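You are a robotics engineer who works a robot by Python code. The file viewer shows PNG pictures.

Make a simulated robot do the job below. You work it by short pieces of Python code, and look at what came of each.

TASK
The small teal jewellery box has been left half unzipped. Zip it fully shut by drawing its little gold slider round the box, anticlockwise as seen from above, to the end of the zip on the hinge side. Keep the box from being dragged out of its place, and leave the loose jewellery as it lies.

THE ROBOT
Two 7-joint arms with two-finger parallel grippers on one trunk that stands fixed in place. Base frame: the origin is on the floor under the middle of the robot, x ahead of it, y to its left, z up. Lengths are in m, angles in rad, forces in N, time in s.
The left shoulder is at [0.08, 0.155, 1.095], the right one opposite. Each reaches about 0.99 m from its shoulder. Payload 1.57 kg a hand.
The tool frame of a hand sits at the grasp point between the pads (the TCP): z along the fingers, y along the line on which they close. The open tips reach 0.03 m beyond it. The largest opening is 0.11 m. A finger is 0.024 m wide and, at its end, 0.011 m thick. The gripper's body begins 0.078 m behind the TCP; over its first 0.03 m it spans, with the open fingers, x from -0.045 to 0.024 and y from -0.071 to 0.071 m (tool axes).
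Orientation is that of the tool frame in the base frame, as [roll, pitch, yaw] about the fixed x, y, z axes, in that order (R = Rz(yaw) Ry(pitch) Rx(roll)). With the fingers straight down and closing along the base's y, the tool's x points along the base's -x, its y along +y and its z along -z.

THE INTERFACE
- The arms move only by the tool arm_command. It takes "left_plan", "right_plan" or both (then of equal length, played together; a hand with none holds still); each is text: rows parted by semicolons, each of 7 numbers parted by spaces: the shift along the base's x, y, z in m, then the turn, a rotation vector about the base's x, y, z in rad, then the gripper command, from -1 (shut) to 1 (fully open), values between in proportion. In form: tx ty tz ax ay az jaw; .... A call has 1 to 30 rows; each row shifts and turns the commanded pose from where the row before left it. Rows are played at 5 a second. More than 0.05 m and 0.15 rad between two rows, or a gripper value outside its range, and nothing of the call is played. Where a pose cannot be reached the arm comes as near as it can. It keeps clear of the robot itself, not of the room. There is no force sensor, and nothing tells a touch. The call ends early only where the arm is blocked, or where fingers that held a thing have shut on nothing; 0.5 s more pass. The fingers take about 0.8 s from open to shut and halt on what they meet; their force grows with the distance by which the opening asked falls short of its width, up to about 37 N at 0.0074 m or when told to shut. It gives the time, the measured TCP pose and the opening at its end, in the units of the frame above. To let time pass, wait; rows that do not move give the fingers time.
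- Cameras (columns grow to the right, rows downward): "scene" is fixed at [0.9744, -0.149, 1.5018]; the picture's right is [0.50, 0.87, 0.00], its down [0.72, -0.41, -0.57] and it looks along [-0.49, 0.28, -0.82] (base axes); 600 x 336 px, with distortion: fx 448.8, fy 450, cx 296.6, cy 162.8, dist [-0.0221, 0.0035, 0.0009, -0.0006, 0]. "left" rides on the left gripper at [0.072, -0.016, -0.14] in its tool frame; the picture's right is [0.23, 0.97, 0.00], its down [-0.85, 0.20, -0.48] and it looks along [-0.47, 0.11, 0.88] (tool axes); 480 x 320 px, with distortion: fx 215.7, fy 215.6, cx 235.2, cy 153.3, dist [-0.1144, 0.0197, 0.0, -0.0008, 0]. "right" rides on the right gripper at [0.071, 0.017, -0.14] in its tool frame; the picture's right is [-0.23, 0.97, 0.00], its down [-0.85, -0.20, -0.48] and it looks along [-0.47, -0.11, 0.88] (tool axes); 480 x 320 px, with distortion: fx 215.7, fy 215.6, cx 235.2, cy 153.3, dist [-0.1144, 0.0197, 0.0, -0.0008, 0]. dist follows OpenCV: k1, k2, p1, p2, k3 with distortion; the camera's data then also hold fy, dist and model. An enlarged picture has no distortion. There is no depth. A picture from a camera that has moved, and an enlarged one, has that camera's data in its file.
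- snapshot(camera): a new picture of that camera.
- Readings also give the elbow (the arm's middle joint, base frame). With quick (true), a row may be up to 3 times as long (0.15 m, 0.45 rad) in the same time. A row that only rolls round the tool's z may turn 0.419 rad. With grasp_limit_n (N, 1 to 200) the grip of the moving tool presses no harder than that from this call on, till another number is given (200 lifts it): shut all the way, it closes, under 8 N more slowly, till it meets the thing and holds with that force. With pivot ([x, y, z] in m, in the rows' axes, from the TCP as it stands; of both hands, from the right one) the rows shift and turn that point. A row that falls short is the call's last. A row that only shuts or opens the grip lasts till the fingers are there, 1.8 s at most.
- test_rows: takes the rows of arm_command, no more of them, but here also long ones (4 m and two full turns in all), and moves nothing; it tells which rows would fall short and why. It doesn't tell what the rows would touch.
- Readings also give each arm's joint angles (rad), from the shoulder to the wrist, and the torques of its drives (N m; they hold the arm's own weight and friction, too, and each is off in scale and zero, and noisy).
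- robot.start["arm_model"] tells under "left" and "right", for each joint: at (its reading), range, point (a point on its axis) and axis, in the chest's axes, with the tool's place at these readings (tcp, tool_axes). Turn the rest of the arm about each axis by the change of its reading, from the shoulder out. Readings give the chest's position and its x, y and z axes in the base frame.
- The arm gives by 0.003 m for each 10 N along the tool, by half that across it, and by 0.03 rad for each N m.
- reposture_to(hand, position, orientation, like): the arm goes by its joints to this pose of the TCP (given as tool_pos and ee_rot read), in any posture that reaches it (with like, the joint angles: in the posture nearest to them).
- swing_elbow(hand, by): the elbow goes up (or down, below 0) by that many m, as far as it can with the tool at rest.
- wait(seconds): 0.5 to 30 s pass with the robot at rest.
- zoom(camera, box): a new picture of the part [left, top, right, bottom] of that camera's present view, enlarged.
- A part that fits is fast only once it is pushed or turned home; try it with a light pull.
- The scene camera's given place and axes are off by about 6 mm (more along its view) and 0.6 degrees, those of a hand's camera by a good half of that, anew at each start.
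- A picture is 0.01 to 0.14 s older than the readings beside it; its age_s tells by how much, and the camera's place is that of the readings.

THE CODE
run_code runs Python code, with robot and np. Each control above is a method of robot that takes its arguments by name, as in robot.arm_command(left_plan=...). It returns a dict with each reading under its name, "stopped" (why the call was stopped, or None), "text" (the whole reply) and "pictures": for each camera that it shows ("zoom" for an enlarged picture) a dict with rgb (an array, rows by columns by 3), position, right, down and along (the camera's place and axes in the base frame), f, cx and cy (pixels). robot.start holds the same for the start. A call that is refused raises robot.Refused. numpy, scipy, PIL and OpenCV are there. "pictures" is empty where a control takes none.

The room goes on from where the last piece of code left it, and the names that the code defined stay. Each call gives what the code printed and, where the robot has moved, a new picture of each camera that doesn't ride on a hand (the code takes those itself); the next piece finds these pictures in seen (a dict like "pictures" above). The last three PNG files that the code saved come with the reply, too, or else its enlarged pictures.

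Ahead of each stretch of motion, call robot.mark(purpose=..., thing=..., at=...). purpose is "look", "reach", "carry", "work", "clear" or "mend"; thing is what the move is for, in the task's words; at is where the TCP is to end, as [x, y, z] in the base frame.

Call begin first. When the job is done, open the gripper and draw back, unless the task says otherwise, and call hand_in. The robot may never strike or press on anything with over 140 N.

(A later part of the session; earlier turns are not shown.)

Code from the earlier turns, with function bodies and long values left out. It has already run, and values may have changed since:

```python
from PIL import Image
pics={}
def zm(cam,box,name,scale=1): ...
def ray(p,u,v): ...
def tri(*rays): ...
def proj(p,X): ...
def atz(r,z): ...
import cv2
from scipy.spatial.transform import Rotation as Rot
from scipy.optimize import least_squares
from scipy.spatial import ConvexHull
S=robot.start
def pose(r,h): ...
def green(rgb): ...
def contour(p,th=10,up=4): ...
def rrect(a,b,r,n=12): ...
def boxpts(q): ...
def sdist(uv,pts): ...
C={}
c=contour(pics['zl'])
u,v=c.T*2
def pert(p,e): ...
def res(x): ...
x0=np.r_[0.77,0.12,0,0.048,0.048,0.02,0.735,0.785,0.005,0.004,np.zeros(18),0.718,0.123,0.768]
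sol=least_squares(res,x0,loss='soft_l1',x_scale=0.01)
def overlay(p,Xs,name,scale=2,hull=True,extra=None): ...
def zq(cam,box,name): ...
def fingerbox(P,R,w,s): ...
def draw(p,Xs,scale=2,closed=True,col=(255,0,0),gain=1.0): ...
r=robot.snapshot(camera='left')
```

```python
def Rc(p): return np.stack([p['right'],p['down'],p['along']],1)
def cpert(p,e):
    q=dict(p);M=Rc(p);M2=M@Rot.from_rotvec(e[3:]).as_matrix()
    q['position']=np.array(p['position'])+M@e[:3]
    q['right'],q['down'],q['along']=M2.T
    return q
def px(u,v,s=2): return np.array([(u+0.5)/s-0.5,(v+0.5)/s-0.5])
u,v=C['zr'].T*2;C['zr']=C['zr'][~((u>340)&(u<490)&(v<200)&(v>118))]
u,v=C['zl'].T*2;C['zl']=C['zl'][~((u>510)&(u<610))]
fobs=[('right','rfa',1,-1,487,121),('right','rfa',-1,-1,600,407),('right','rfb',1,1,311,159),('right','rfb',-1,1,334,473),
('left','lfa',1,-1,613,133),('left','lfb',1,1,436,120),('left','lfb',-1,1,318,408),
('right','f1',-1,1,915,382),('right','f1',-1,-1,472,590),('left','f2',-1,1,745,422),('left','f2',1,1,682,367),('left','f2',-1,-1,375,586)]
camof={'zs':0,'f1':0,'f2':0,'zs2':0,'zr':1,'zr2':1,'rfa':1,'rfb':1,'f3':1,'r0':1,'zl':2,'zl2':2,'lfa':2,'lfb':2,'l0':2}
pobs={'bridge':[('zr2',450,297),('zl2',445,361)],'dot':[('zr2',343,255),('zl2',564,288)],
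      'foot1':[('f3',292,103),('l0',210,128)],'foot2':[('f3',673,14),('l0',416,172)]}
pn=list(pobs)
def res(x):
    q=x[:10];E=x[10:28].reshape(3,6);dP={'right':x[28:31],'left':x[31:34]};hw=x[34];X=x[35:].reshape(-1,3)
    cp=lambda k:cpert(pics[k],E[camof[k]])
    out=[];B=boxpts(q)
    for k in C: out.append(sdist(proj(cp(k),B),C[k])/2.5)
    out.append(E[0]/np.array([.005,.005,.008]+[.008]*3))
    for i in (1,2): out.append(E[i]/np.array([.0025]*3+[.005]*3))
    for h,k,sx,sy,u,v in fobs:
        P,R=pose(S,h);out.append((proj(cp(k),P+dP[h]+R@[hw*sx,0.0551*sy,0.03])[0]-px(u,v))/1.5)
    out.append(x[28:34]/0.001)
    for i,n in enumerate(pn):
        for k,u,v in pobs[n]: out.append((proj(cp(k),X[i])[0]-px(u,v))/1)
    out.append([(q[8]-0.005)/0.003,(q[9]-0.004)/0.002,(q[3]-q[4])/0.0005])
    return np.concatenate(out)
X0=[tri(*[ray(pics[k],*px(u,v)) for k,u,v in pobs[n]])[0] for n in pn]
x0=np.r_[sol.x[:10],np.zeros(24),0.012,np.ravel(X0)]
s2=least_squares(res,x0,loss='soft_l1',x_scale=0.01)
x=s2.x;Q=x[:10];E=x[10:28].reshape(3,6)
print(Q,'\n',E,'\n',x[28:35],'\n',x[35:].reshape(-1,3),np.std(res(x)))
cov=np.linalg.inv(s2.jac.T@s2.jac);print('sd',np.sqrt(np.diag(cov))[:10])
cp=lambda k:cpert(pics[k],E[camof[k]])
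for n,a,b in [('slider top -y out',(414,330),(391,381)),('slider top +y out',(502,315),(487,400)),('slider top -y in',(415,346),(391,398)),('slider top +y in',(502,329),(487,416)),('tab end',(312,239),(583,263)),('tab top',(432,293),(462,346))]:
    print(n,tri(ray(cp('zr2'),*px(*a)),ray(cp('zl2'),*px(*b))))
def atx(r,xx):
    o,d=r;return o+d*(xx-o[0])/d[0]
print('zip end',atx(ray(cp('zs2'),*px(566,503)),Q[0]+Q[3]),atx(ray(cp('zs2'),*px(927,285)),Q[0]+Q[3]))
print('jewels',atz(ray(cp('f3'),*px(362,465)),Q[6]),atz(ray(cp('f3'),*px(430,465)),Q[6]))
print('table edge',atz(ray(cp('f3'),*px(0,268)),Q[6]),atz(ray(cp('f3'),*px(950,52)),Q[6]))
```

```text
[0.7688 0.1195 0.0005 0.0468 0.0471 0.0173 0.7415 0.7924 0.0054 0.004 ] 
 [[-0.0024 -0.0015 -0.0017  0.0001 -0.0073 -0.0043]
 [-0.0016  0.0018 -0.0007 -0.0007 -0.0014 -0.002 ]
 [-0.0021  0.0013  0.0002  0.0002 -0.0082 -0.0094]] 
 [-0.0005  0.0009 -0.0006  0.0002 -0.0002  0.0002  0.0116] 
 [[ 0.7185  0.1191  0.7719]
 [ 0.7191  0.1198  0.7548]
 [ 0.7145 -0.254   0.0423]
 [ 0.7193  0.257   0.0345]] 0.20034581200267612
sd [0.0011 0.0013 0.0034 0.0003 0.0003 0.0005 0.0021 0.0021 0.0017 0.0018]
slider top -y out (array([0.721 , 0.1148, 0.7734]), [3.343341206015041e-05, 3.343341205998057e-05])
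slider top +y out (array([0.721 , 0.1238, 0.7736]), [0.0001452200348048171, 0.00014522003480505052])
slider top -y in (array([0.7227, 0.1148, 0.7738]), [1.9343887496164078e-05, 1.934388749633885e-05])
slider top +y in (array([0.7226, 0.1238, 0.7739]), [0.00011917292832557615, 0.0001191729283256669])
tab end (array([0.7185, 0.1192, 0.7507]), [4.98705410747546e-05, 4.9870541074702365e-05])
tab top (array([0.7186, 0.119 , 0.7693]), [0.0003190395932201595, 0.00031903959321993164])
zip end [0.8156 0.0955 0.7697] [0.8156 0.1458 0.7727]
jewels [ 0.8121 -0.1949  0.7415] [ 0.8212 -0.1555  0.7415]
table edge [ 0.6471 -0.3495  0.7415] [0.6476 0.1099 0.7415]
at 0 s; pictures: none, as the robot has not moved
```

```python
from scipy.spatial.transform import Slerp
Rdown=np.diag([-1.,1,-1])
def Rv(v): return Rot.from_rotvec(v).as_matrix()
def Rx(a): return Rv([np.radians(a),0,0])
def Ry(a): return Rv([0,np.radians(a),0])
def Rz(a): return Rv([0,0,np.radians(a)])
cmd={h:[pose(S,h)[0].copy(),Rdown.copy(),0.11] for h in ['left','right']}
def jaw(w): return float(np.clip(w/0.055-1,-1,1))
def rows(start,poses):
    P,R,_=start;out=[]
    for P2,R2,w in poses:
        out.append(' '.join('%.6f'%v for v in np.r_[P2-P,Rot.from_matrix(R2@R.T).as_rotvec(),jaw(w)]));P,R=P2,R2
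    return '; '.join(out)
def prof(n,k=3):
    v=np.minimum(np.minimum(np.arange(1,n+1),np.arange(n,0,-1))/(k+0.),1);return np.cumsum(v)/v.sum()
def path(start,end,n,ctrl=None,k=3):
    P0,R0,w0=start;P1,R1,w1=end;rv=Rot.from_matrix(R1@R0.T).as_rotvec();out=[]
    for t in prof(n,k):
        P=P0+(P1-P0)*t if ctrl is None else (1-t)**2*P0+2*t*(1-t)*np.array(ctrl)+t*t*P1
        out.append([P,Rv(rv*t)@R0,w0+(w1-w0)*t])
    return out
log=[]
def go(left=None,right=None,test=False,**kw):
    a={}
    if left: a['left_plan']=rows(cmd['left'],left)
    if right: a['right_plan']=rows(cmd['right'],right)
    if test:
        r=robot.test_rows(**a);print(r['text']);return r
    r=robot.arm_command(**a,**kw)
    if left: cmd['left']=list(left[-1])
    if right: cmd['right']=list(right[-1])
    global last
    last=r;log.append((r,{h:list(cmd[h]) for h in cmd}))
    print('stopped:',r['stopped'],'clock',r.get('clock'))
    for h in ['left','right']:
        if h+'_tool_pos' in r:
            P,R=pose(r,h);print(h,P,'err mm',(P-cmd[h][0])*1000,'rot err deg',np.degrees(Rot.from_matrix(R@cmd[h][1].T).as_rotvec()),'w',r[h+'_gripper_width'],'\n  q',r[h+'_joint angles'],'tq',r[h+'_joint torques'])
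    return r
RL=Rx(-45)@Rz(90)@Rdown;print(RL.T)
tipL=np.array([Q[0],Q[1]+0.031,Q[6]+0.018]);PL=tipL-0.03*RL[:,2]
preL=PL-0.065*RL[:,2]
al=32
RR=Ry(-al)@Rdown;print(RR.T)
apex=np.array([Q[0]-Q[3]-0.0003,Q[1],0.757]);PR=apex-0.03*RR[:,2]+0.012*RR[:,0]
preR=PR-0.04*RR[:,2]
print(PL,preL,PR,preR)
def zpath(s,a=0.047,r=0.0173):
    # wall outline from the middle of the near side, anticlockwise; returns point (box frame) and turn in degrees
    f=a-r;L=np.pi/2*r
    if s<=f: return np.array([-a,-s]),0.
    s-=f
    if s<=L: t=s/r;return np.array([-f-r*np.cos(t),-f-r*np.sin(t)]),np.degrees(t)
    s-=L
    if s<=2*f: return np.array([-f+s,-a]),90.
    s-=2*f
    if s<=L: t=s/r;return np.array([f+r*np.sin(t),-f-r*np.cos(t)]),90+np.degrees(t)
    s-=L
    return np.array([a,-f+s]),180.
ring0=np.array([Q[0]-0.047-0.0028,Q[1],0.7715])
rel=RR.T@(PR-ring0)
def handpose(s,beta,phi):
    p,th=zpath(s);M=Rz(th)
    ring=np.r_[Q[:2]+p,ring0[2]]+M@[-0.0028,0,0]
    R=M@Rx(-phi)@Ry(beta)@Rdown
    return [ring+R@rel,R,0.0]
f_=0.047-0.0173;L_=np.pi/2*0.0173
send=3*f_+2*L_+0.004;print(send)
seq=[[preR,RR,0.03],[PR,RR,0.03]]
for s,b,ph in [(0.03,-10,0),(0.043,-5,0),(0.057,0,0),(0.087,0,4),(0.116,0,10),(0.123,2,12),(0.13,6,12),(0.137,10,12),(0.143,12,12),(send,12,12)]:
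    hp=handpose(s,b,ph);seq.append(hp)
    W=hp[0]-0.243*hp[1][:,2];print(s,hp[0],np.linalg.norm(W-[0.0802,-0.1543,1.095]))
go(right=seq,test=True)
go(left=[[preL,RL,.11],[PL,RL,.11]]+[[PL,RL,.095]]*(len(seq)-2),right=seq,test=True)
```

```text
[[-0.     -0.7071  0.7071]
 [-1.      0.     -0.    ]
 [ 0.     -0.7071 -0.7071]]
[[-0.848   0.     -0.5299]
 [ 0.      1.      0.    ]
 [ 0.5299  0.     -0.848 ]]
[0.7688 0.1717 0.7807] [0.7688 0.2177 0.8267] [0.6956 0.1195 0.7761] [0.6744 0.1195 0.81  ]
0.14744955290710343
0.03 [0.699  0.0891 0.7845] 0.6296559649880624
0.043 [0.7111 0.0628 0.7862] 0.6515593155653157
0.057 [0.7392 0.0523 0.7878] 0.6936006229284394
0.087 [0.7681 0.0523 0.7877] 0.7049881933142724
0.116 [0.7954 0.0523 0.7875] 0.7072641951123909
0.123 [0.8092 0.0543 0.788 ] 0.7105610232331917
0.13 [0.8213 0.0621 0.7891] 0.7191412162975781
0.137 [0.8291 0.0736 0.7901] 0.7224054010870377
0.143 [0.8321 0.0849 0.7906] 0.7292398476490788
0.14744955290710343 [0.8322 0.0897 0.7906] 0.7315037457215376
every row is in reach
every row is in reach
at 0 s; pictures: scene
```

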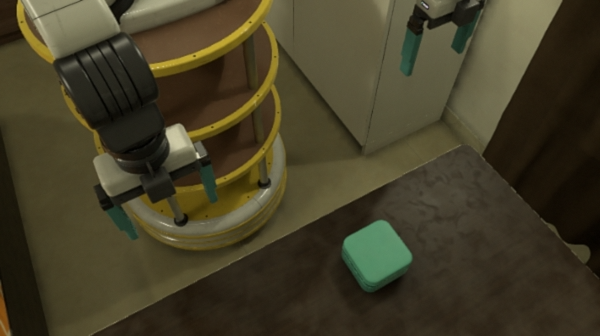

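```python
preR=PR-0.07*RR[:,2]
n=15
pl=path(cmd['left'],[preL,RL,0.11],n,ctrl=preL-0.09*RL[:,2]+[-0.05,0,0.01])
pr=path(cmd['right'],[preR,RR,0.024],n,ctrl=preR-0.07*RR[:,2]+[0,-0.06,0])
go(left=pl,right=pr,test=True)
robot.mark(purpose='reach',thing='teal jewellery box (left hand) and its gold slider (right hand)',at=[float(v) for v in PL])
r=go(left=pl,right=pr)
poses={}
def snap(h,name):
    p=robot.snapshot(camera=h)['pictures'][h];pics[name]=p;camof[name]={'scene':0,'right':1,'left':2}[h];return p
S1=r
for h in ['left','right']:
    p=snap(h,h[0]+'1');P,R=pose(r,h);print(R.T@(p['position']-P), cmd[h][1].T@(p['position']-cmd[h][0]))
    overlay(cp(h[0]+'1'),[boxpts(Q)],h)
```

```text
every row is in reach
stopped: None clock 4.4
left [0.7679 0.2162 0.8268] err mm [-0.8625 -1.4768  0.1172] rot err deg [-0.3781  0.0651 -0.3056] w 0.1101 
  q [0.351, 1.358, 0.024, 0.613, 0.571, 1.433, 1.066] tq [-4.69, -28.04, 1.63, -5.79, 1.19, 0.1, 0.08]
right [0.6579 0.1176 0.8347] err mm [-0.6063 -1.9016 -0.7458] rot err deg [-0.0774  0.0289  0.0429] w 0.0231 
  q [-0.927, 1.016, -0.543, 1.791, -0.232, 0.045, 0.89] tq [-3.87, -28.63, -3.28, -4.26, -0.42, -0.48, 0.34]
[ 0.0726 -0.0165 -0.1417] [ 0.0728 -0.016  -0.1412]
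[ 0.0726  0.0185 -0.1398] [ 0.0735  0.0166 -0.1395]
at 4 s; pictures: scene, left.png, right.png
```

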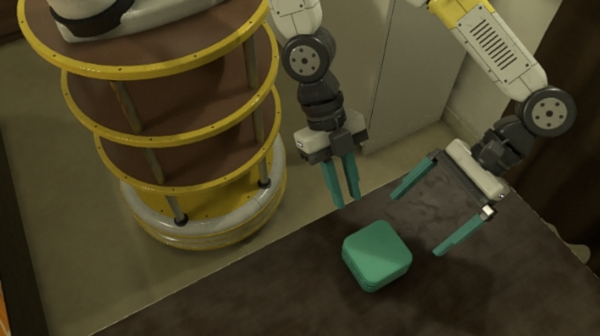

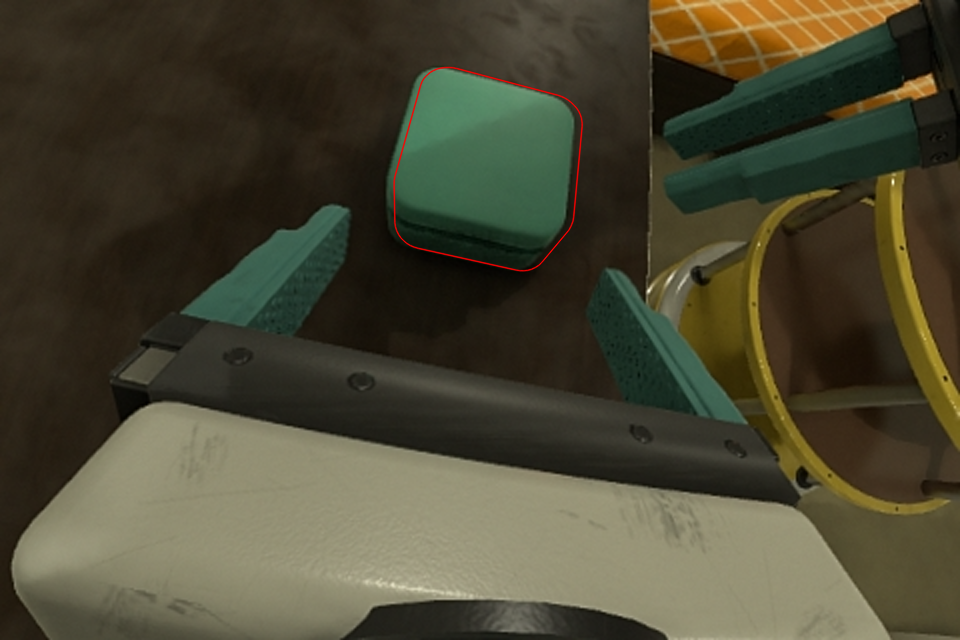

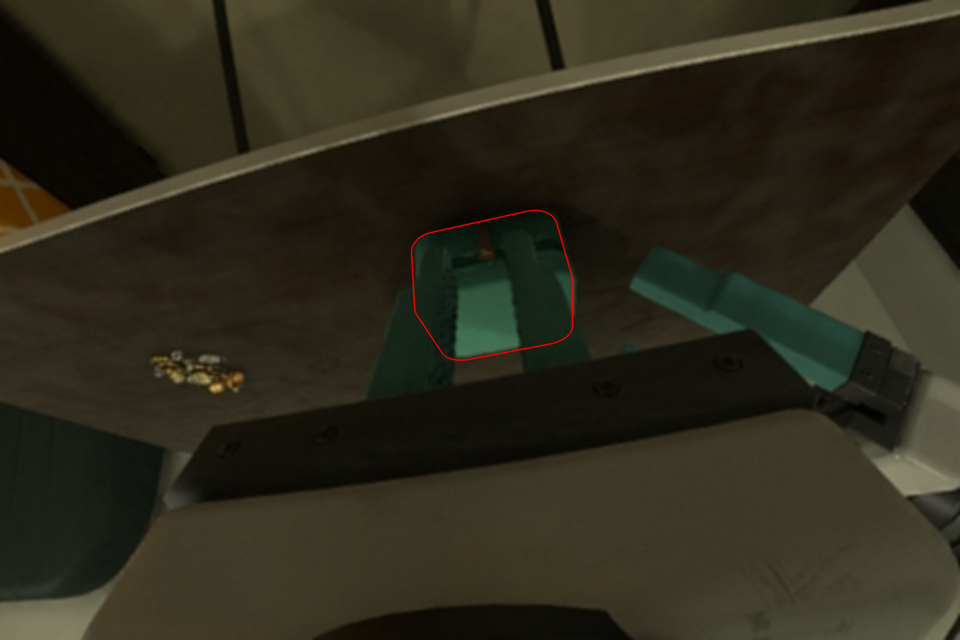

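```python
def zq(cam,box,name,gain=1.0,save=True):
    z=robot.zoom(camera=cam,box=[int(round(b)) for b in box]);p=z['pictures']['zoom'];pics[name]=p;camof[name]={'scene':0,'right':1,'left':2}[cam]
    if save: Image.fromarray(draw(p,[],gain=gain)).save(name+'.png')
    return p
zq('left',[185,25,300,143],'zl1',1.6)
zq('right',[215,100,285,150],'zr1',2.5)
zq('scene',[320,170,470,298],'zs1',1.5)
```

```text
at 4 s; pictures: zl1.png, zr1.png, zs1.png
```

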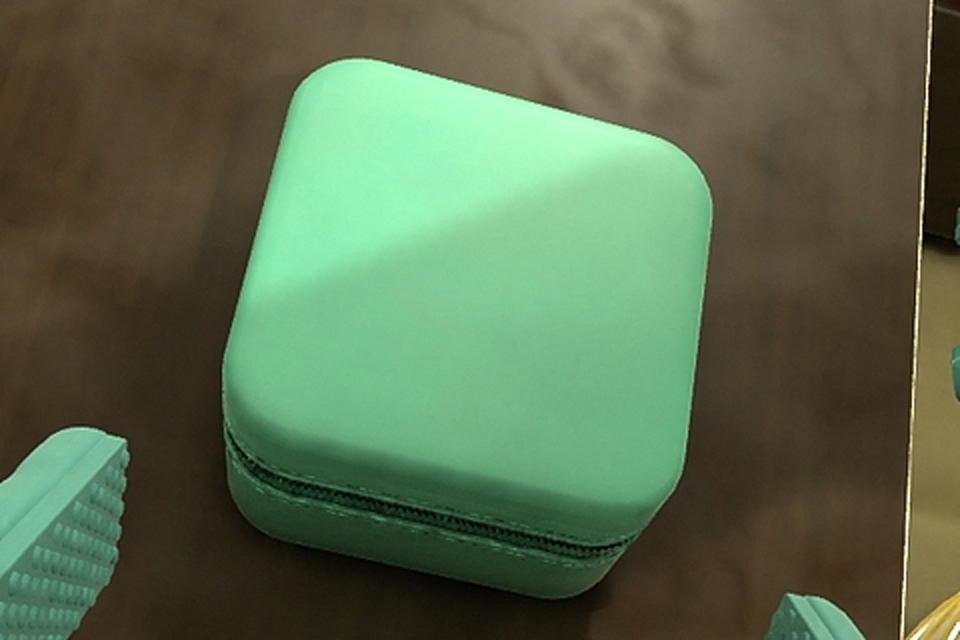

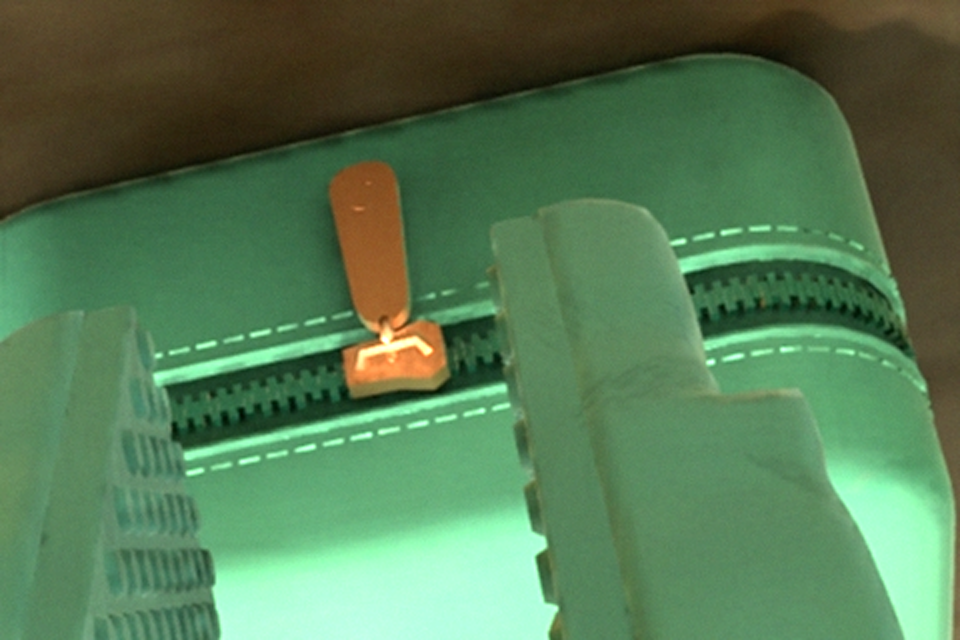

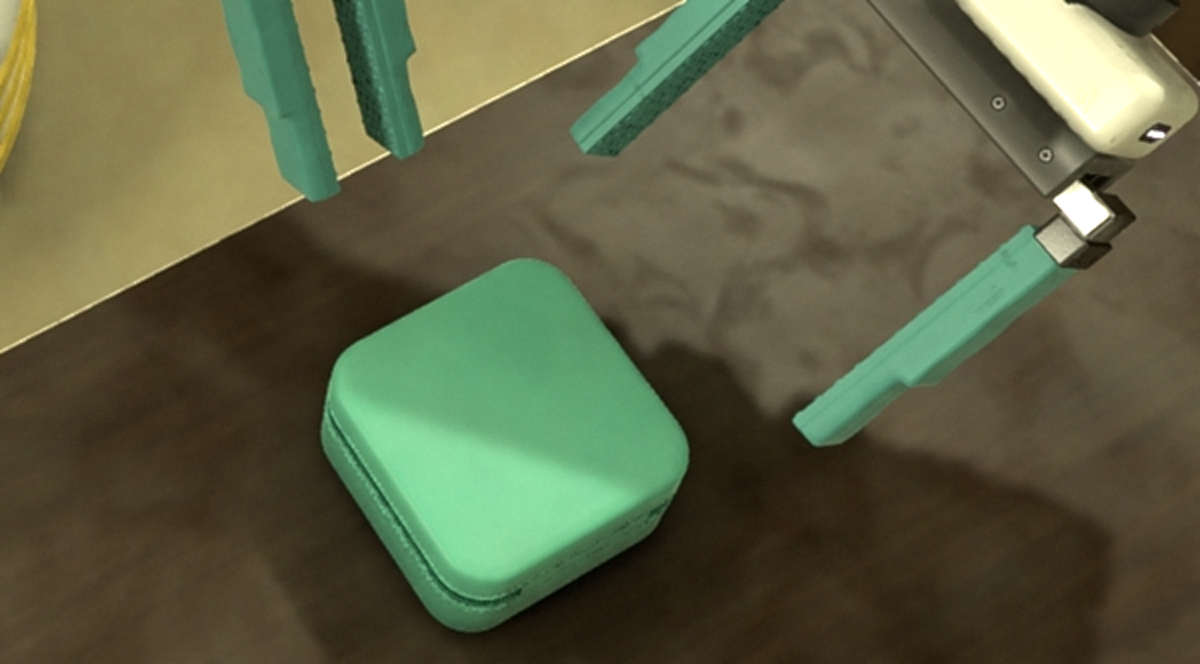

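```python
zq('left',[320,50,400,112],'zl1f',2)
zq('right',[300,115,390,182],'zr1f',2)
zq('right',[195,95,300,188],'zr1b',2.5)
```

```text
at 4 s; pictures: zl1f.png, zr1f.png, zr1b.png
```

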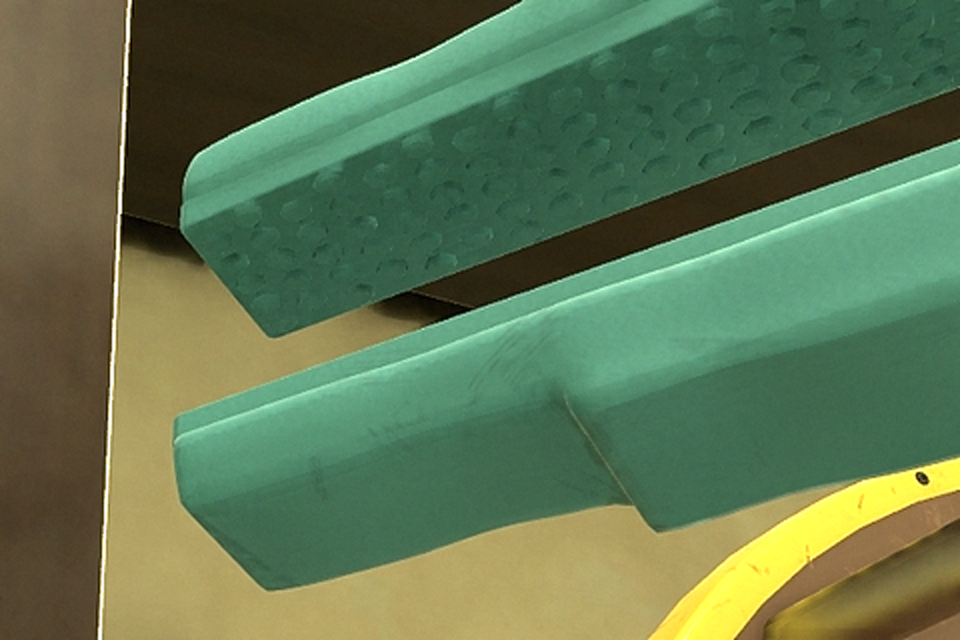

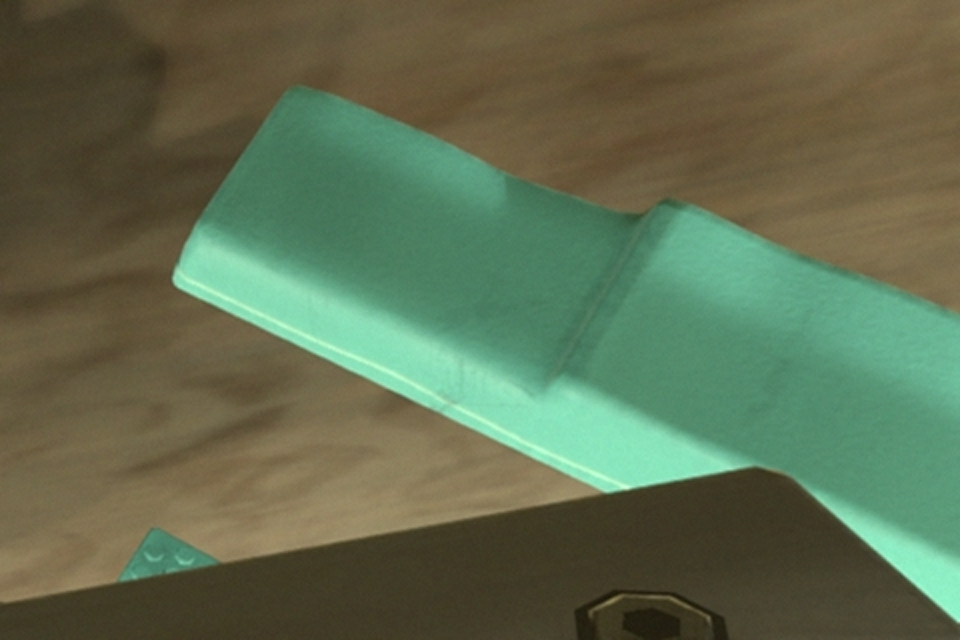

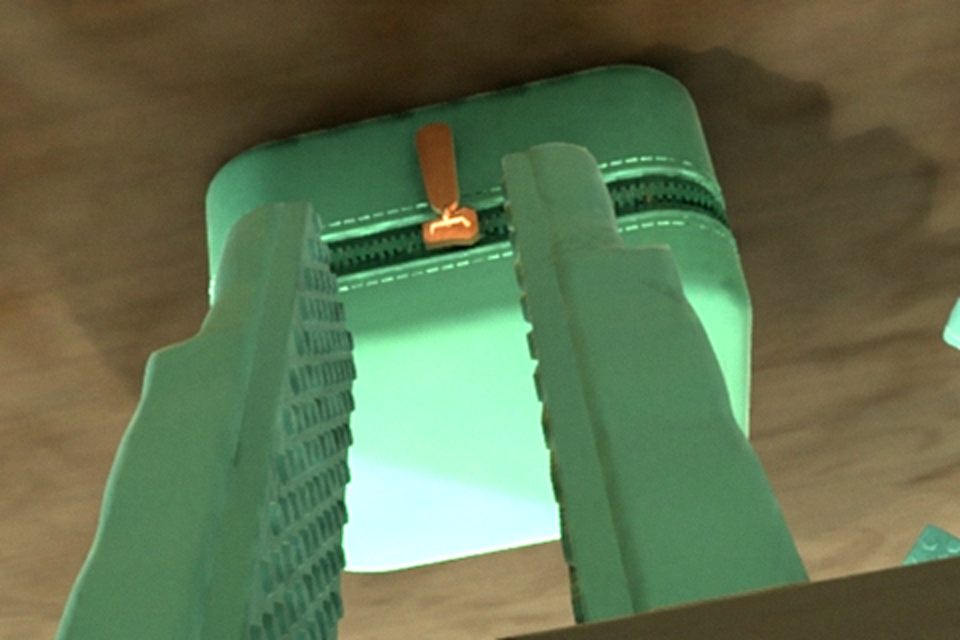

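```python
stops=[S,S1];cmds=[{h:[pose(S,h)[0].copy(),Rdown,0.11] for h in cmd},{h:list(cmd[h]) for h in cmd}]
stopof={k:0 for k in ['zs','f1','f2','zs2','zr','zr2','rfa','rfb','f3','r0','zl','zl2','lfa','lfb','l0']}
stopof.update({k:1 for k in ['l1','r1','zl1','zr1','zs1','zl1f','zr1f','zr1b']})
campic={(0,'right'):'r0',(0,'left'):'l0',(1,'right'):'r1',(1,'left'):'l1'}
HN={1:'right',2:'left'}
def orth(M):
    U,_,Vt=np.linalg.svd(M);return U@Vt
mount={}
for h in ['right','left']:
    ts=[];Ms=[]
    for i in (0,1):
        P,R=pose(stops[i],h);p=pics[campic[i,h]];ts.append(R.T@(p['position']-P));Ms.append(R.T@Rc(p))
    mount[h]=(np.mean(ts,0),orth(np.mean(Ms,0)));print(h,np.degrees(Rot.from_matrix(orth(Ms[0]@Ms[1].T)).as_rotvec()))
c=contour(pics['zl1']);C['zl1']=c[::12]
C['zr1b']=np.array([px(*a) for a in [(206,205),(214,177),(235,157),(265,144),(330,128),(400,112),(480,93),(560,75),(620,65),(660,72),(688,95),(703,135),(740,262),(751,310),(750,400),(380,572),(420,568),(480,556),(550,541),(208,270)]])
fobs=fobs[:12]+[('right','zl1f',-1,-1,180,231),('right','zl1f',1,-1,273,339),('right','zl1f',-1,1,174,417),
 ('left','zr1f',1,1,171,285),('left','zr1f',-1,-1,154,526),
 ('right','zr1',1,-1,133,306),('right','zr1',1,1,490,223),
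 ('right','zs1',-1,-1,340,192),('left','zs1',1,-1,792,420),('left','zs1',-1,1,616,156),('left','zs1',1,1,584,153)]
pobs={'bridge':[('zr2',450,297),('zl2',445,361),('zr1',391,345)],'dot':[('zr2',343,255),('zl2',564,288),('zr1',359,209)],
      'tabend':[('zr2',312,239),('zl2',583,263),('zr1',359,163)],
      'foot1':[('f3',292,103),('l0',210,128)],'foot2':[('f3',673,14),('l0',416,172)]}
del pobs['dot']
boxof={}   # picture -> index of box pose (0 = as found)
def solve(x0=None,nb=1,verbose=True):
    pn=list(pobs);ns=len(stops)
    def unpack(x):
        d={};i=0
        for k,n in [('q',10),('E',18),('hw',2),('nom',6),('c0',6),('db',3*(nb-1)),('X',3*len(pn)),('H',12*ns)]:
            d[k]=x[i:i+n];i+=n
        d['E']=d['E'].reshape(3,6);d['H']=d['H'].reshape(ns,2,6);d['X']=d['X'].reshape(-1,3);d['nom']=d['nom'].reshape(2,3);d['c0']=d['c0'].reshape(2,3)
        d['db']=np.vstack([np.zeros(3),d['db'].reshape(-1,3)])
        hp={}
        for i in range(ns):
            for j,h in enumerate(['right','left']):
                P,R=pose(stops[i],h);hp[i,h]=(P+d['H'][i,j,:3],Rv(d['H'][i,j,3:])@R)
        d['hp']=hp
        def cam(k,hpose=None):
            p=dict(pics[k]);c=camof[k]
            if c:
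                h=HN[c];P,R=hp[stopof[k],h] if hpose is None else hpose;t,M=mount[h];p['position']=P+R@t;p['right'],p['down'],p['along']=(R@M).T
            return cpert(p,d['E'][c])
        d['cam']=cam
        return d
    def res(x,parts=False):
        d=unpack(x);q=d['q'];out={};cc={}
        def cam(k):
            if k not in cc: cc[k]=d['cam'](k)
            return cc[k]
        Bs=[boxpts(q+np.r_[db,np.zeros(7)]) for db in d['db']]
        for k in C: out['C'+k]=sdist(proj(cam(k),Bs[boxof.get(k,0)]),C[k])/(0.6*max(1,np.sqrt(len(C[k])/20)))
        out['E0']=d['E'][0]/np.array([.005,.005,.008]+[.008]*3)
        for i in (1,2): out['E%d'%i]=d['E'][i]/np.array([.003]*3+[.006]*3)
        for n,(h,k,sx,sy,u,v) in enumerate(fobs):
            P,R=d['hp'][stopof[k],h];w=stops[stopof[k]][h+'_gripper_width']
            out['f%d%s'%(n,k)]=(proj(cam(k),P+R@[d['hw'][0]*sx,(w/2+d['hw'][1])*sy,0.03])[0]-px(u,v))/1.3
        for i in range(ns):
            for j,h in enumerate(['right','left']):
                P,R=d['hp'][i,h]
                out['H%d%s'%(i,h)]=d['H'][i,j]/np.array([.0008]*3+[.0015]*3)
                out['c%d%s'%(i,h)]=(P-cmds[i][h][0]-d['c0'][j])/cmds[i].get('sd',0.001)
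                if (i,h) in campic: out['k%d%s'%(i,h)]=(P+R@(mount[h][0]+d['nom'][j])-pics[campic[i,h]]['position'])/0.0008
        out['c0']=d['c0'].ravel()/0.001
        for i,n in enumerate(pn):
            for k,u,v in pobs[n]: out['p'+n+k]=(proj(cam(k),d['X'][i])[0]-px(u,v))/1.2
        out['pri']=np.array([(q[8]-0.005)/0.003,(q[9]-0.004)/0.002,(q[3]-q[4])/0.0005])
        return out if parts else np.concatenate(list(out.values()))
    X0=[tri(*[ray(pics[k],*px(u,v)) for k,u,v in pobs[n]])[0] for n in pn]
    x0=np.r_[Q,E.ravel(),0.0116,0.0001,np.zeros(12+3*(nb-1)),np.ravel(X0),np.zeros(12*ns)]
    s=least_squares(res,x0,loss='soft_l1',x_scale=0.01,max_nfev=40)
    d=unpack(s.x);sd=np.sqrt(np.diag(np.linalg.pinv(s.jac.T@s.jac)))
    print('q',d['q'],'\nsd',sd[:10],'\nE',d['E'],'hw',d['hw'],'\nc0',d['c0'],'db',d['db'])
    for n,X in zip(pn,d['X']): print(n,X)
    for i in range(ns):
        for j,h in enumerate(['right','left']): print(i,h,'true-read',d['H'][i,j]*1000,'true-cmd',(d['hp'][i,h][0]-cmds[i][h][0])*1000)
    print({k:round(float(np.abs(v).max()),1) for k,v in res(s.x,True).items() if np.abs(v).max()>1.5})
    d['pts']=dict(zip(pn,d['X']))
    return d
D=solve()
```

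```text
right [-0.0321  0.044  -0.0051]
left [-0.1095 -0.0085  0.0623]
q [0.7702 0.1192 0.0006 0.047  0.0474 0.0173 0.7386 0.7909 0.0054 0.0054] 
sd [0.0005 0.0005 0.0022 0.0001 0.0001 0.0003 0.0009 0.0008 0.0008 0.0011] 
E [[-0.0024 -0.0016 -0.0055 -0.0014 -0.0077 -0.0041]
 [-0.0028  0.0023 -0.0028 -0.0017 -0.0056 -0.0021]
 [-0.0021  0.0015 -0.0014 -0.0005 -0.0031 -0.0082]] hw [0.0117 0.0008] 
c0 [[-0.0002 -0.0005 -0.0003]
 [-0.0001 -0.0002  0.0002]] db [[0. 0. 0.]]
bridge [0.7196 0.1189 0.7704]
tabend [0.7196 0.1189 0.7488]
foot1 [ 0.7181 -0.2619  0.0199]
foot2 [0.7228 0.2594 0.0137]
0 right true-read [-0.1463 -0.4656 -0.7736 -0.3288  0.3876  0.6888] true-cmd [-0.1463 -0.4656 -0.7736]
0 left true-read [ 0.317   0.5281 -0.3784 -0.0399  0.1062 -0.4299] true-cmd [ 0.317   0.5281 -0.3784]
1 right true-read [ 0.2161  0.931   0.5278  0.0226 -0.2599 -0.4691] true-cmd [-0.3901 -0.9706 -0.218 ]
1 left true-read [0.2203 0.2401 0.8166 0.2338 0.7016 0.4284] true-cmd [-0.6422 -1.2366  0.9337]
{}
at 4 s; pictures: none, as the robot has not moved
```

```python
Q=D['q'].copy();E=D['E'].copy()
tipL=np.array([Q[0]+0.0003,Q[1]+0.0322,0.7565]);PL=tipL-0.03*RL[:,2]
apex=np.array([Q[0]-0.0472-0.0002,0.1192,0.7562]);PR=apex-0.03*RR[:,2]+0.012*RR[:,0]
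n=7
pl=path(cmd['left'],[PL,RL,0.11],n)
pr=path(cmd['right'],[PR-0.012*RR[:,2],RR,0.016],n)
go(left=pl,right=pr,test=True)
robot.mark(purpose='reach',thing='teal jewellery box (left hand) and its gold slider (right hand)',at=[float(v) for v in PL])
r=go(left=pl,right=pr)
def record(r,sd=0.001):
    stops.append(r);i=len(stops)-1;cmds.append({h:list(cmd[h]) for h in cmd});cmds[-1]['sd']=sd
    for h in ['left','right']:
        n=h[0]+str(i);snap(h,n);stopof[n]=i;campic[i,h]=n
    return i
def zs(cam,box,name,gain=1.0):
    p=zq(cam,box,name,gain);stopof[name]=len(stops)-1;return p
record(r)
zs('left',[140,45,335,200],'zl2_',1.6)
zs('right',[205,105,290,175],'zr2_',2.5)
zs('scene',[320,180,450,298],'zs2_',1.5)
```

```text
every row is in reach
stopped: None clock 6.5
left [0.7693 0.1717 0.7779] err mm [-1.1937 -0.95    0.1868] rot err deg [-0.3211 -0.0638 -0.1189] w 0.1101 
  q [0.309, 1.415, 0.038, 0.658, 0.581, 1.323, 1.047] tq [-4.83, -27.13, 1.97, -6.48, 1.13, 0.25, 0.13]
right [0.6886 0.1185 0.7845] err mm [-1.7605 -0.7    -0.959 ] rot err deg [ 0.1745 -0.0287 -0.0967] w 0.0159 
  q [-0.846, 1.143, -0.508, 1.66, -0.222, 0.028, 0.883] tq [-4.9, -29.97, -4.29, -5.27, -0.32, -0.4, 0.58]
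at 6 s; pictures: scene, zl2_.png, zr2_.png, zs2_.png
```

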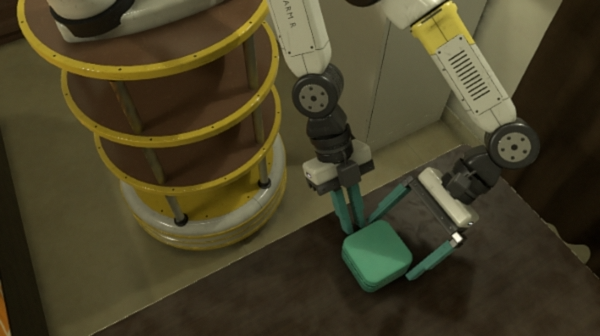

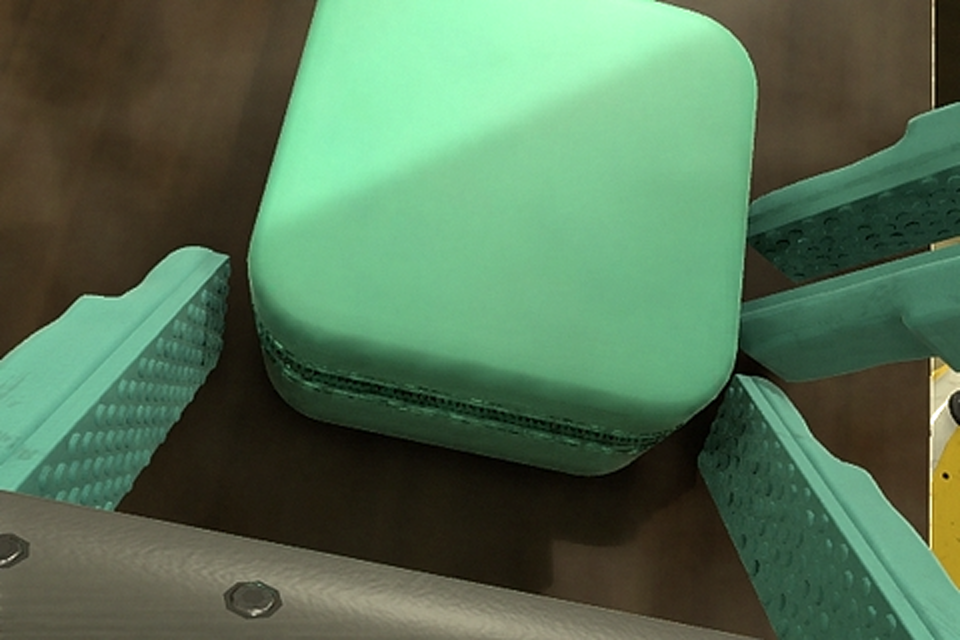

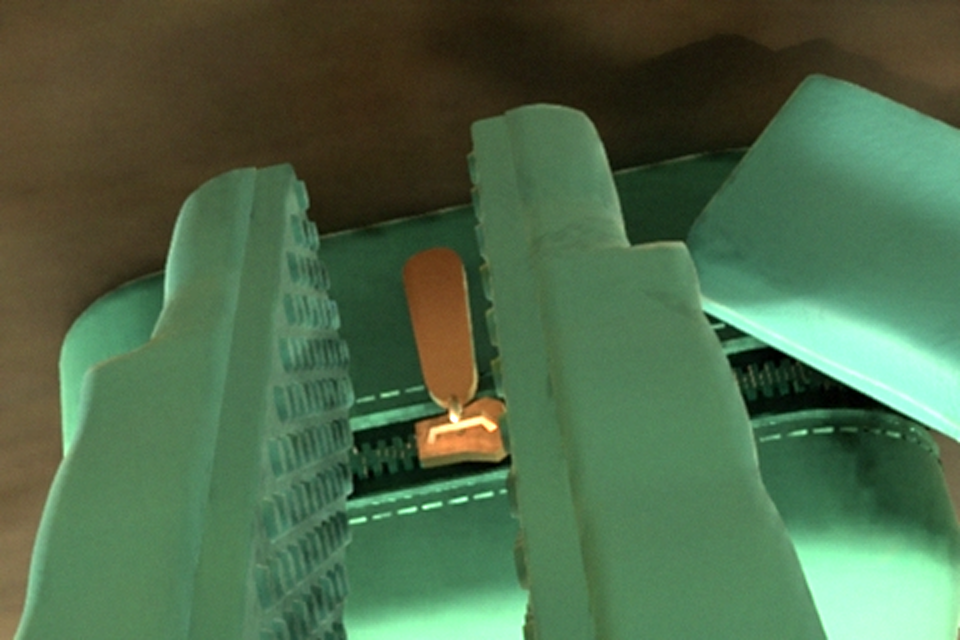

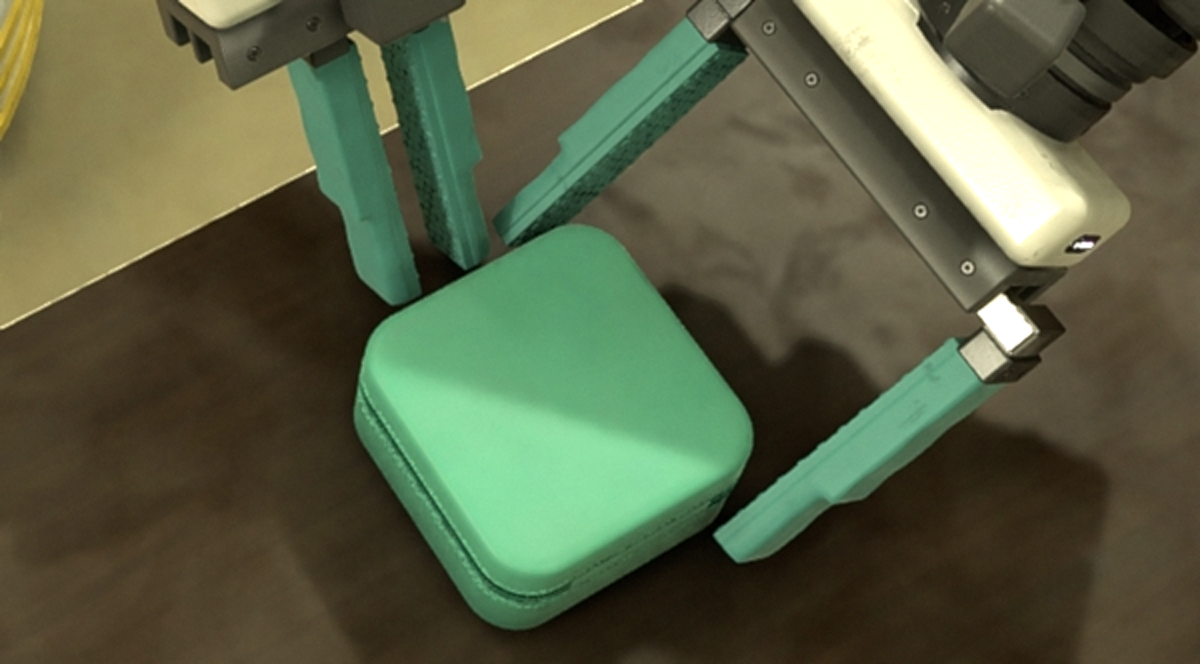

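```python
c=contour(pics['zl2_']);u,v=c.T*2
C['zl2_']=c[(v>6)&(u>240)&(((u<690)&(v<490))|((u<765)&(v<185)))][::12]
pobs['bridge'].append(('zr2_',459,422));pobs['tabend'].append(('zr2_',431,248))
fobs+=[('right','zr2_',1,-1,291,163),('right','zr2_',1,1,470,122),('right','zl2_',1,-1,798,283),('left','zs2_',1,-1,713,536),('left','zl2_',1,-1,230,256),('left','zl2_',1,1,734,374)]
robot.mark(purpose='reach',thing='teal jewellery box, to hold it in its place',at=[float(v) for v in PL])
r=go(left=[[PL,RL,0.0]],grasp_limit_n=25)
record(r)
zs('left',[150,30,330,190],'zl3',1.6)
zs('right',[205,105,290,175],'zr3',2.5)
zs('scene',[320,180,450,298],'zs3',1.5)
```

```text
stopped: None clock 7.8
left [0.7689 0.1719 0.7783] err mm [-1.5937 -0.75    0.5868] rot err deg [-0.2065 -0.0641 -0.1189] w 0.0939 
  q [0.309, 1.412, 0.037, 0.661, 0.579, 1.321, 1.045] tq [-5.5, -26.5, 1.25, -6.43, 1.04, 0.16, 0.08]
right [0.6886 0.1186 0.7846] err mm [-1.7605 -0.6    -0.859 ] rot err deg [ 0.1745 -0.0287 -0.0967] w 0.0159 
  q [-0.846, 1.143, -0.508, 1.66, -0.222, 0.028, 0.883] tq [-4.34, -29.51, -4.11, -4.69, -0.34, -0.35, 0.4]
at 8 s; pictures: scene, zl3.png, zr3.png, zs3.png
```

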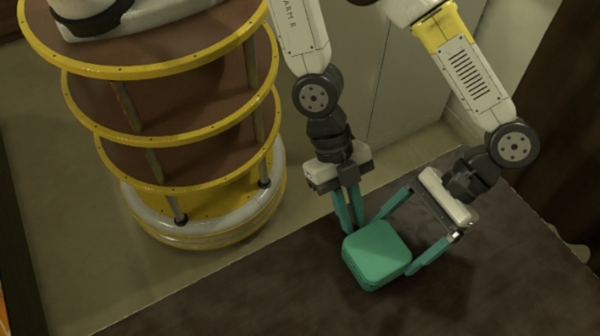

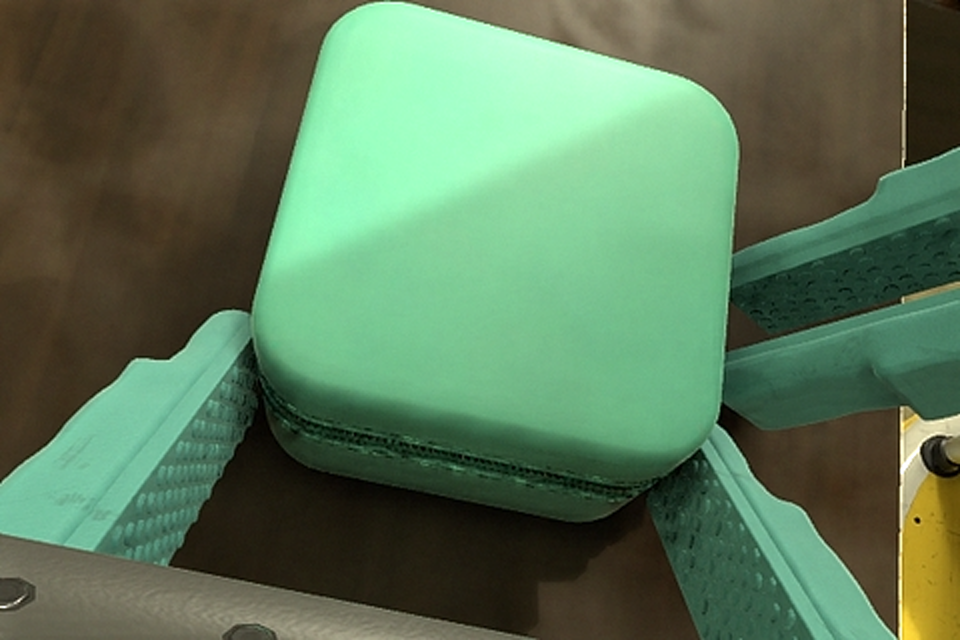

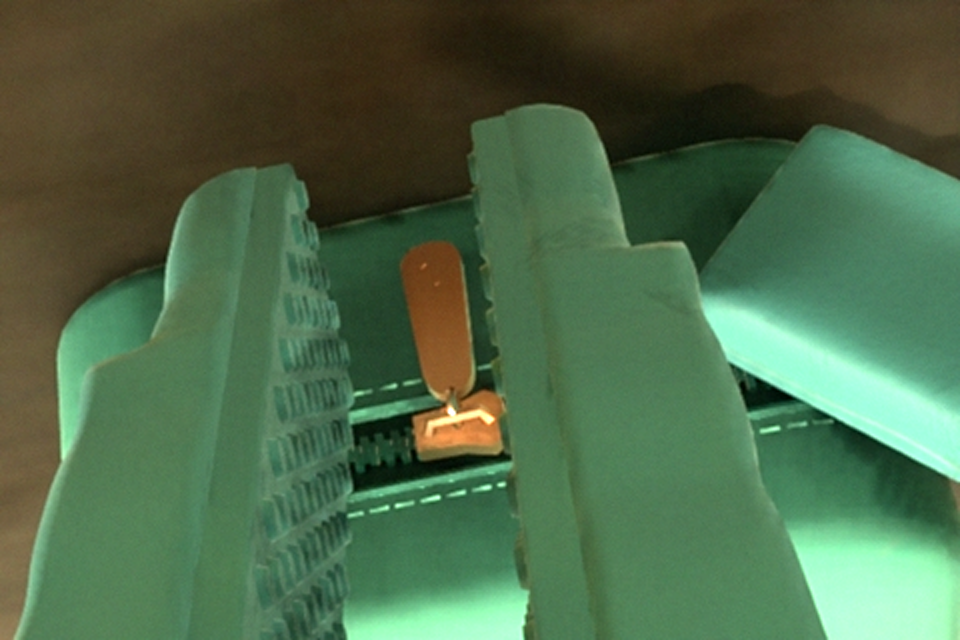

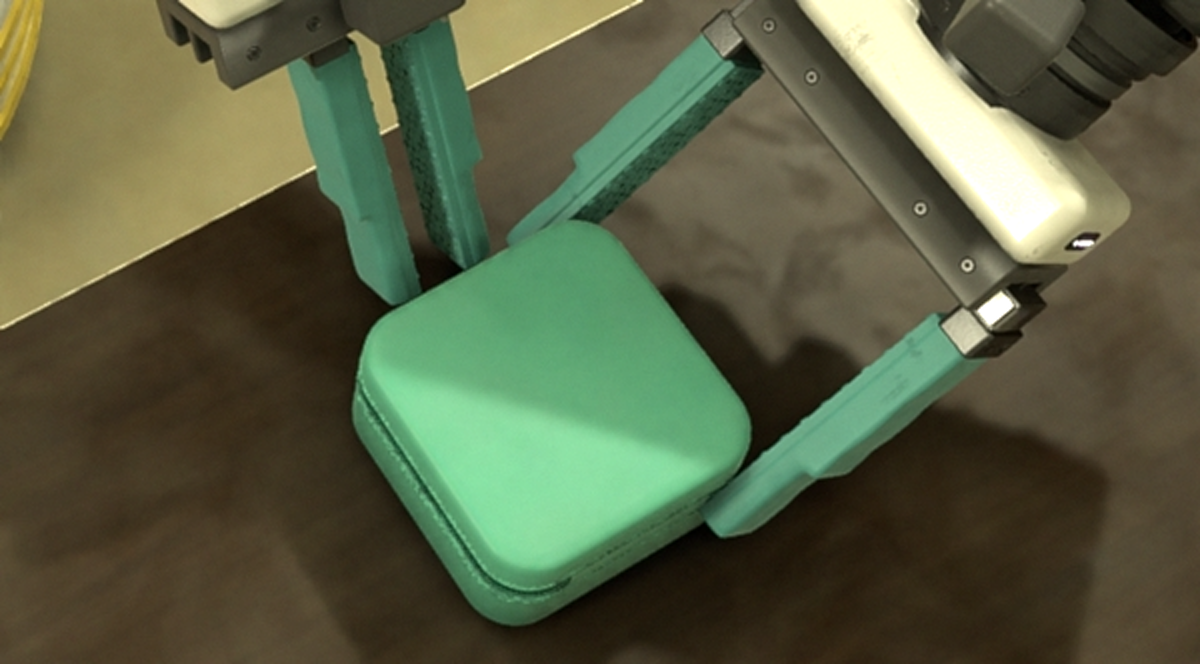

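```python
import inspect
c=contour(pics['zl3']);u,v=c.T*2
C['zl3']=c[(v>6)&(((u>250)&(u<745)&(v<245))|((u>245)&(u<300)&(v<300))|((u>275)&(u<635)&(v>440)&(v<530)))][::12]
c=contour(pics['zs3']);u,v=c.T*2
C['zs3']=c[((v>320)&(u<695))|((u>610)&(u<756)&(v>235)&(v<465))][::12]
boxof.update({'zl3':1,'zs3':1,'zr3':1})
fobs+=[('right','zl3',1,-1,769,334),('left','zl3',1,-1,250,316),('right','zr3',1,-1,291,163)]
D=solve(nb=2)
Q=D['q'].copy();E=D['E'].copy();Q1=Q+np.r_[D['db'][1],np.zeros(7)]
def b2w(q,X): return Rv([0,0,q[2]])@X+[q[0],q[1],0]
def w2b(q,X): return Rv([0,0,-q[2]])@(X-[q[0],q[1],0])
hpR=D['hp'][2,'right']
for n,o in [('bridge',(457,414)),('tabend',(429,241))]:
    Xb=w2b(Q,D['pts'][n]);X=b2w(Q1,Xb);print(n,Xb,X,(proj(D['cam']('zr3',hpR),X)+.5)*2-.5,o,'tool',hpR[1].T@(X-hpR[0]))
print('apex now',w2b(Q1,hpR[0]+hpR[1]@[-0.012,0,0.03]))
```

```text
q [0.7704 0.1191 0.0007 0.0471 0.0474 0.0175 0.738  0.7903 0.0052 0.0056] 
sd [0.0003 0.0004 0.0021 0.0001 0.0001 0.0002 0.0008 0.0006 0.0007 0.001 ] 
E [[-0.0026 -0.0007 -0.0061 -0.0007 -0.0076 -0.0046]
 [-0.0031  0.0024 -0.0029 -0.0014 -0.0045 -0.0014]
 [-0.0019  0.0014 -0.0017 -0.0013 -0.0036 -0.0085]] hw [0.0117 0.0008] 
c0 [[-0.0007 -0.0009 -0.0005]
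 [-0.0006  0.      0.0001]] db [[ 0.      0.      0.    ]
 [-0.0015  0.0003  0.0072]]
bridge [0.7198 0.1189 0.7699]
tabend [0.7198 0.1189 0.7483]
foot1 [ 0.718  -0.2608  0.0214]
foot2 [0.723  0.2598 0.0148]
0 right true-read [-0.1494 -0.8945 -1.5151 -0.1934  0.1322  0.5412] true-cmd [-0.1494 -0.8945 -1.5151]
0 left true-read [-0.0108  0.8533 -0.612   0.2522  0.2197 -0.2986] true-cmd [-0.0108  0.8533 -0.612 ]
1 right true-read [ 0.3252  0.7213  0.1146  0.2654 -0.3872 -0.2761] true-cmd [-0.281  -1.1803 -0.6312]
1 left true-read [0.4105 0.0718 0.5107 0.6215 0.0664 0.8073] true-cmd [-0.4521 -1.4049  0.6279]
2 right true-read [-0.1449 -0.6527  0.581  -0.2192  0.2518 -0.3716] true-cmd [-1.9054 -1.3527 -0.378 ]
2 left true-read [ 0.1087  0.9618 -0.1458 -0.2897 -0.1523 -0.1849] true-cmd [-1.085   0.0118  0.041 ]
3 right true-read [ 0.2724 -0.2941  0.5005 -0.0345  0.0672 -0.0093] true-cmd [-1.4882 -0.8941 -0.3584]
3 left true-read [-0.2052  1.0182 -0.0859  0.1785  0.5919 -0.3445] true-cmd [-1.7989  0.2683  0.5009]
{'Czl2_': 2.7, 'Czl3': 2.9, 'Czs3': 3.7, 'f6lfb': 1.9, 'f30zl3': 6.0, 'H0right': 1.9, 'k1left': 1.6}
bridge [-0.0506 -0.0002  0.7699] [0.7183 0.1187 0.7699] [[455.196  415.2786]] (457, 414) tool [-0.0173  0.0009  0.0287]
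tabend [-0.0506 -0.0002  0.7483] [0.7183 0.1188 0.7483] [[426.3277 240.4855]] (429, 241) tool [-0.0059  0.0009  0.047 ]
apex now [-0.0544 -0.0011  0.766 ]
at 8 s; pictures: none, as the robot has not moved
```

```python
PR=cmd['right'][0]+[0.0072,0.0009,-0.0105]
robot.mark(purpose='reach',thing='gold slider, by its pull tab',at=[float(v) for v in PR])
r=go(right=path(cmd['right'],[PR,RR,0.016],3,k=2))
record(r)
zs('left',[250,70,350,150],'zl4',2)
zs('right',[215,115,280,175],'zr4',2.5)
zs('scene',[320,190,430,298],'zs4',1.5)
```

```text
stopped: None clock 8.7
left [0.7691 0.1718 0.7782] err mm [-1.3937 -0.85    0.4868] rot err deg [-0.2065 -0.0641 -0.1189] w 0.0939 
  q [0.309, 1.412, 0.037, 0.661, 0.579, 1.321, 1.047] tq [-5.2, -26.16, 1.94, -6.31, 1.04, 0.42, 0.27]
right [0.6958 0.1198 0.7754] err mm [-1.7605 -0.3     0.441 ] rot err deg [ 0.0289  0.1435 -0.0733] w 0.0159 
  q [-0.827, 1.171, -0.499, 1.625, -0.22, 0.031, 0.88] tq [-3.77, -30.27, -4.46, -5.04, -0.41, -0.52, 0.41]
at 9 s; pictures: scene, zl4.png, zr4.png, zs4.png
```

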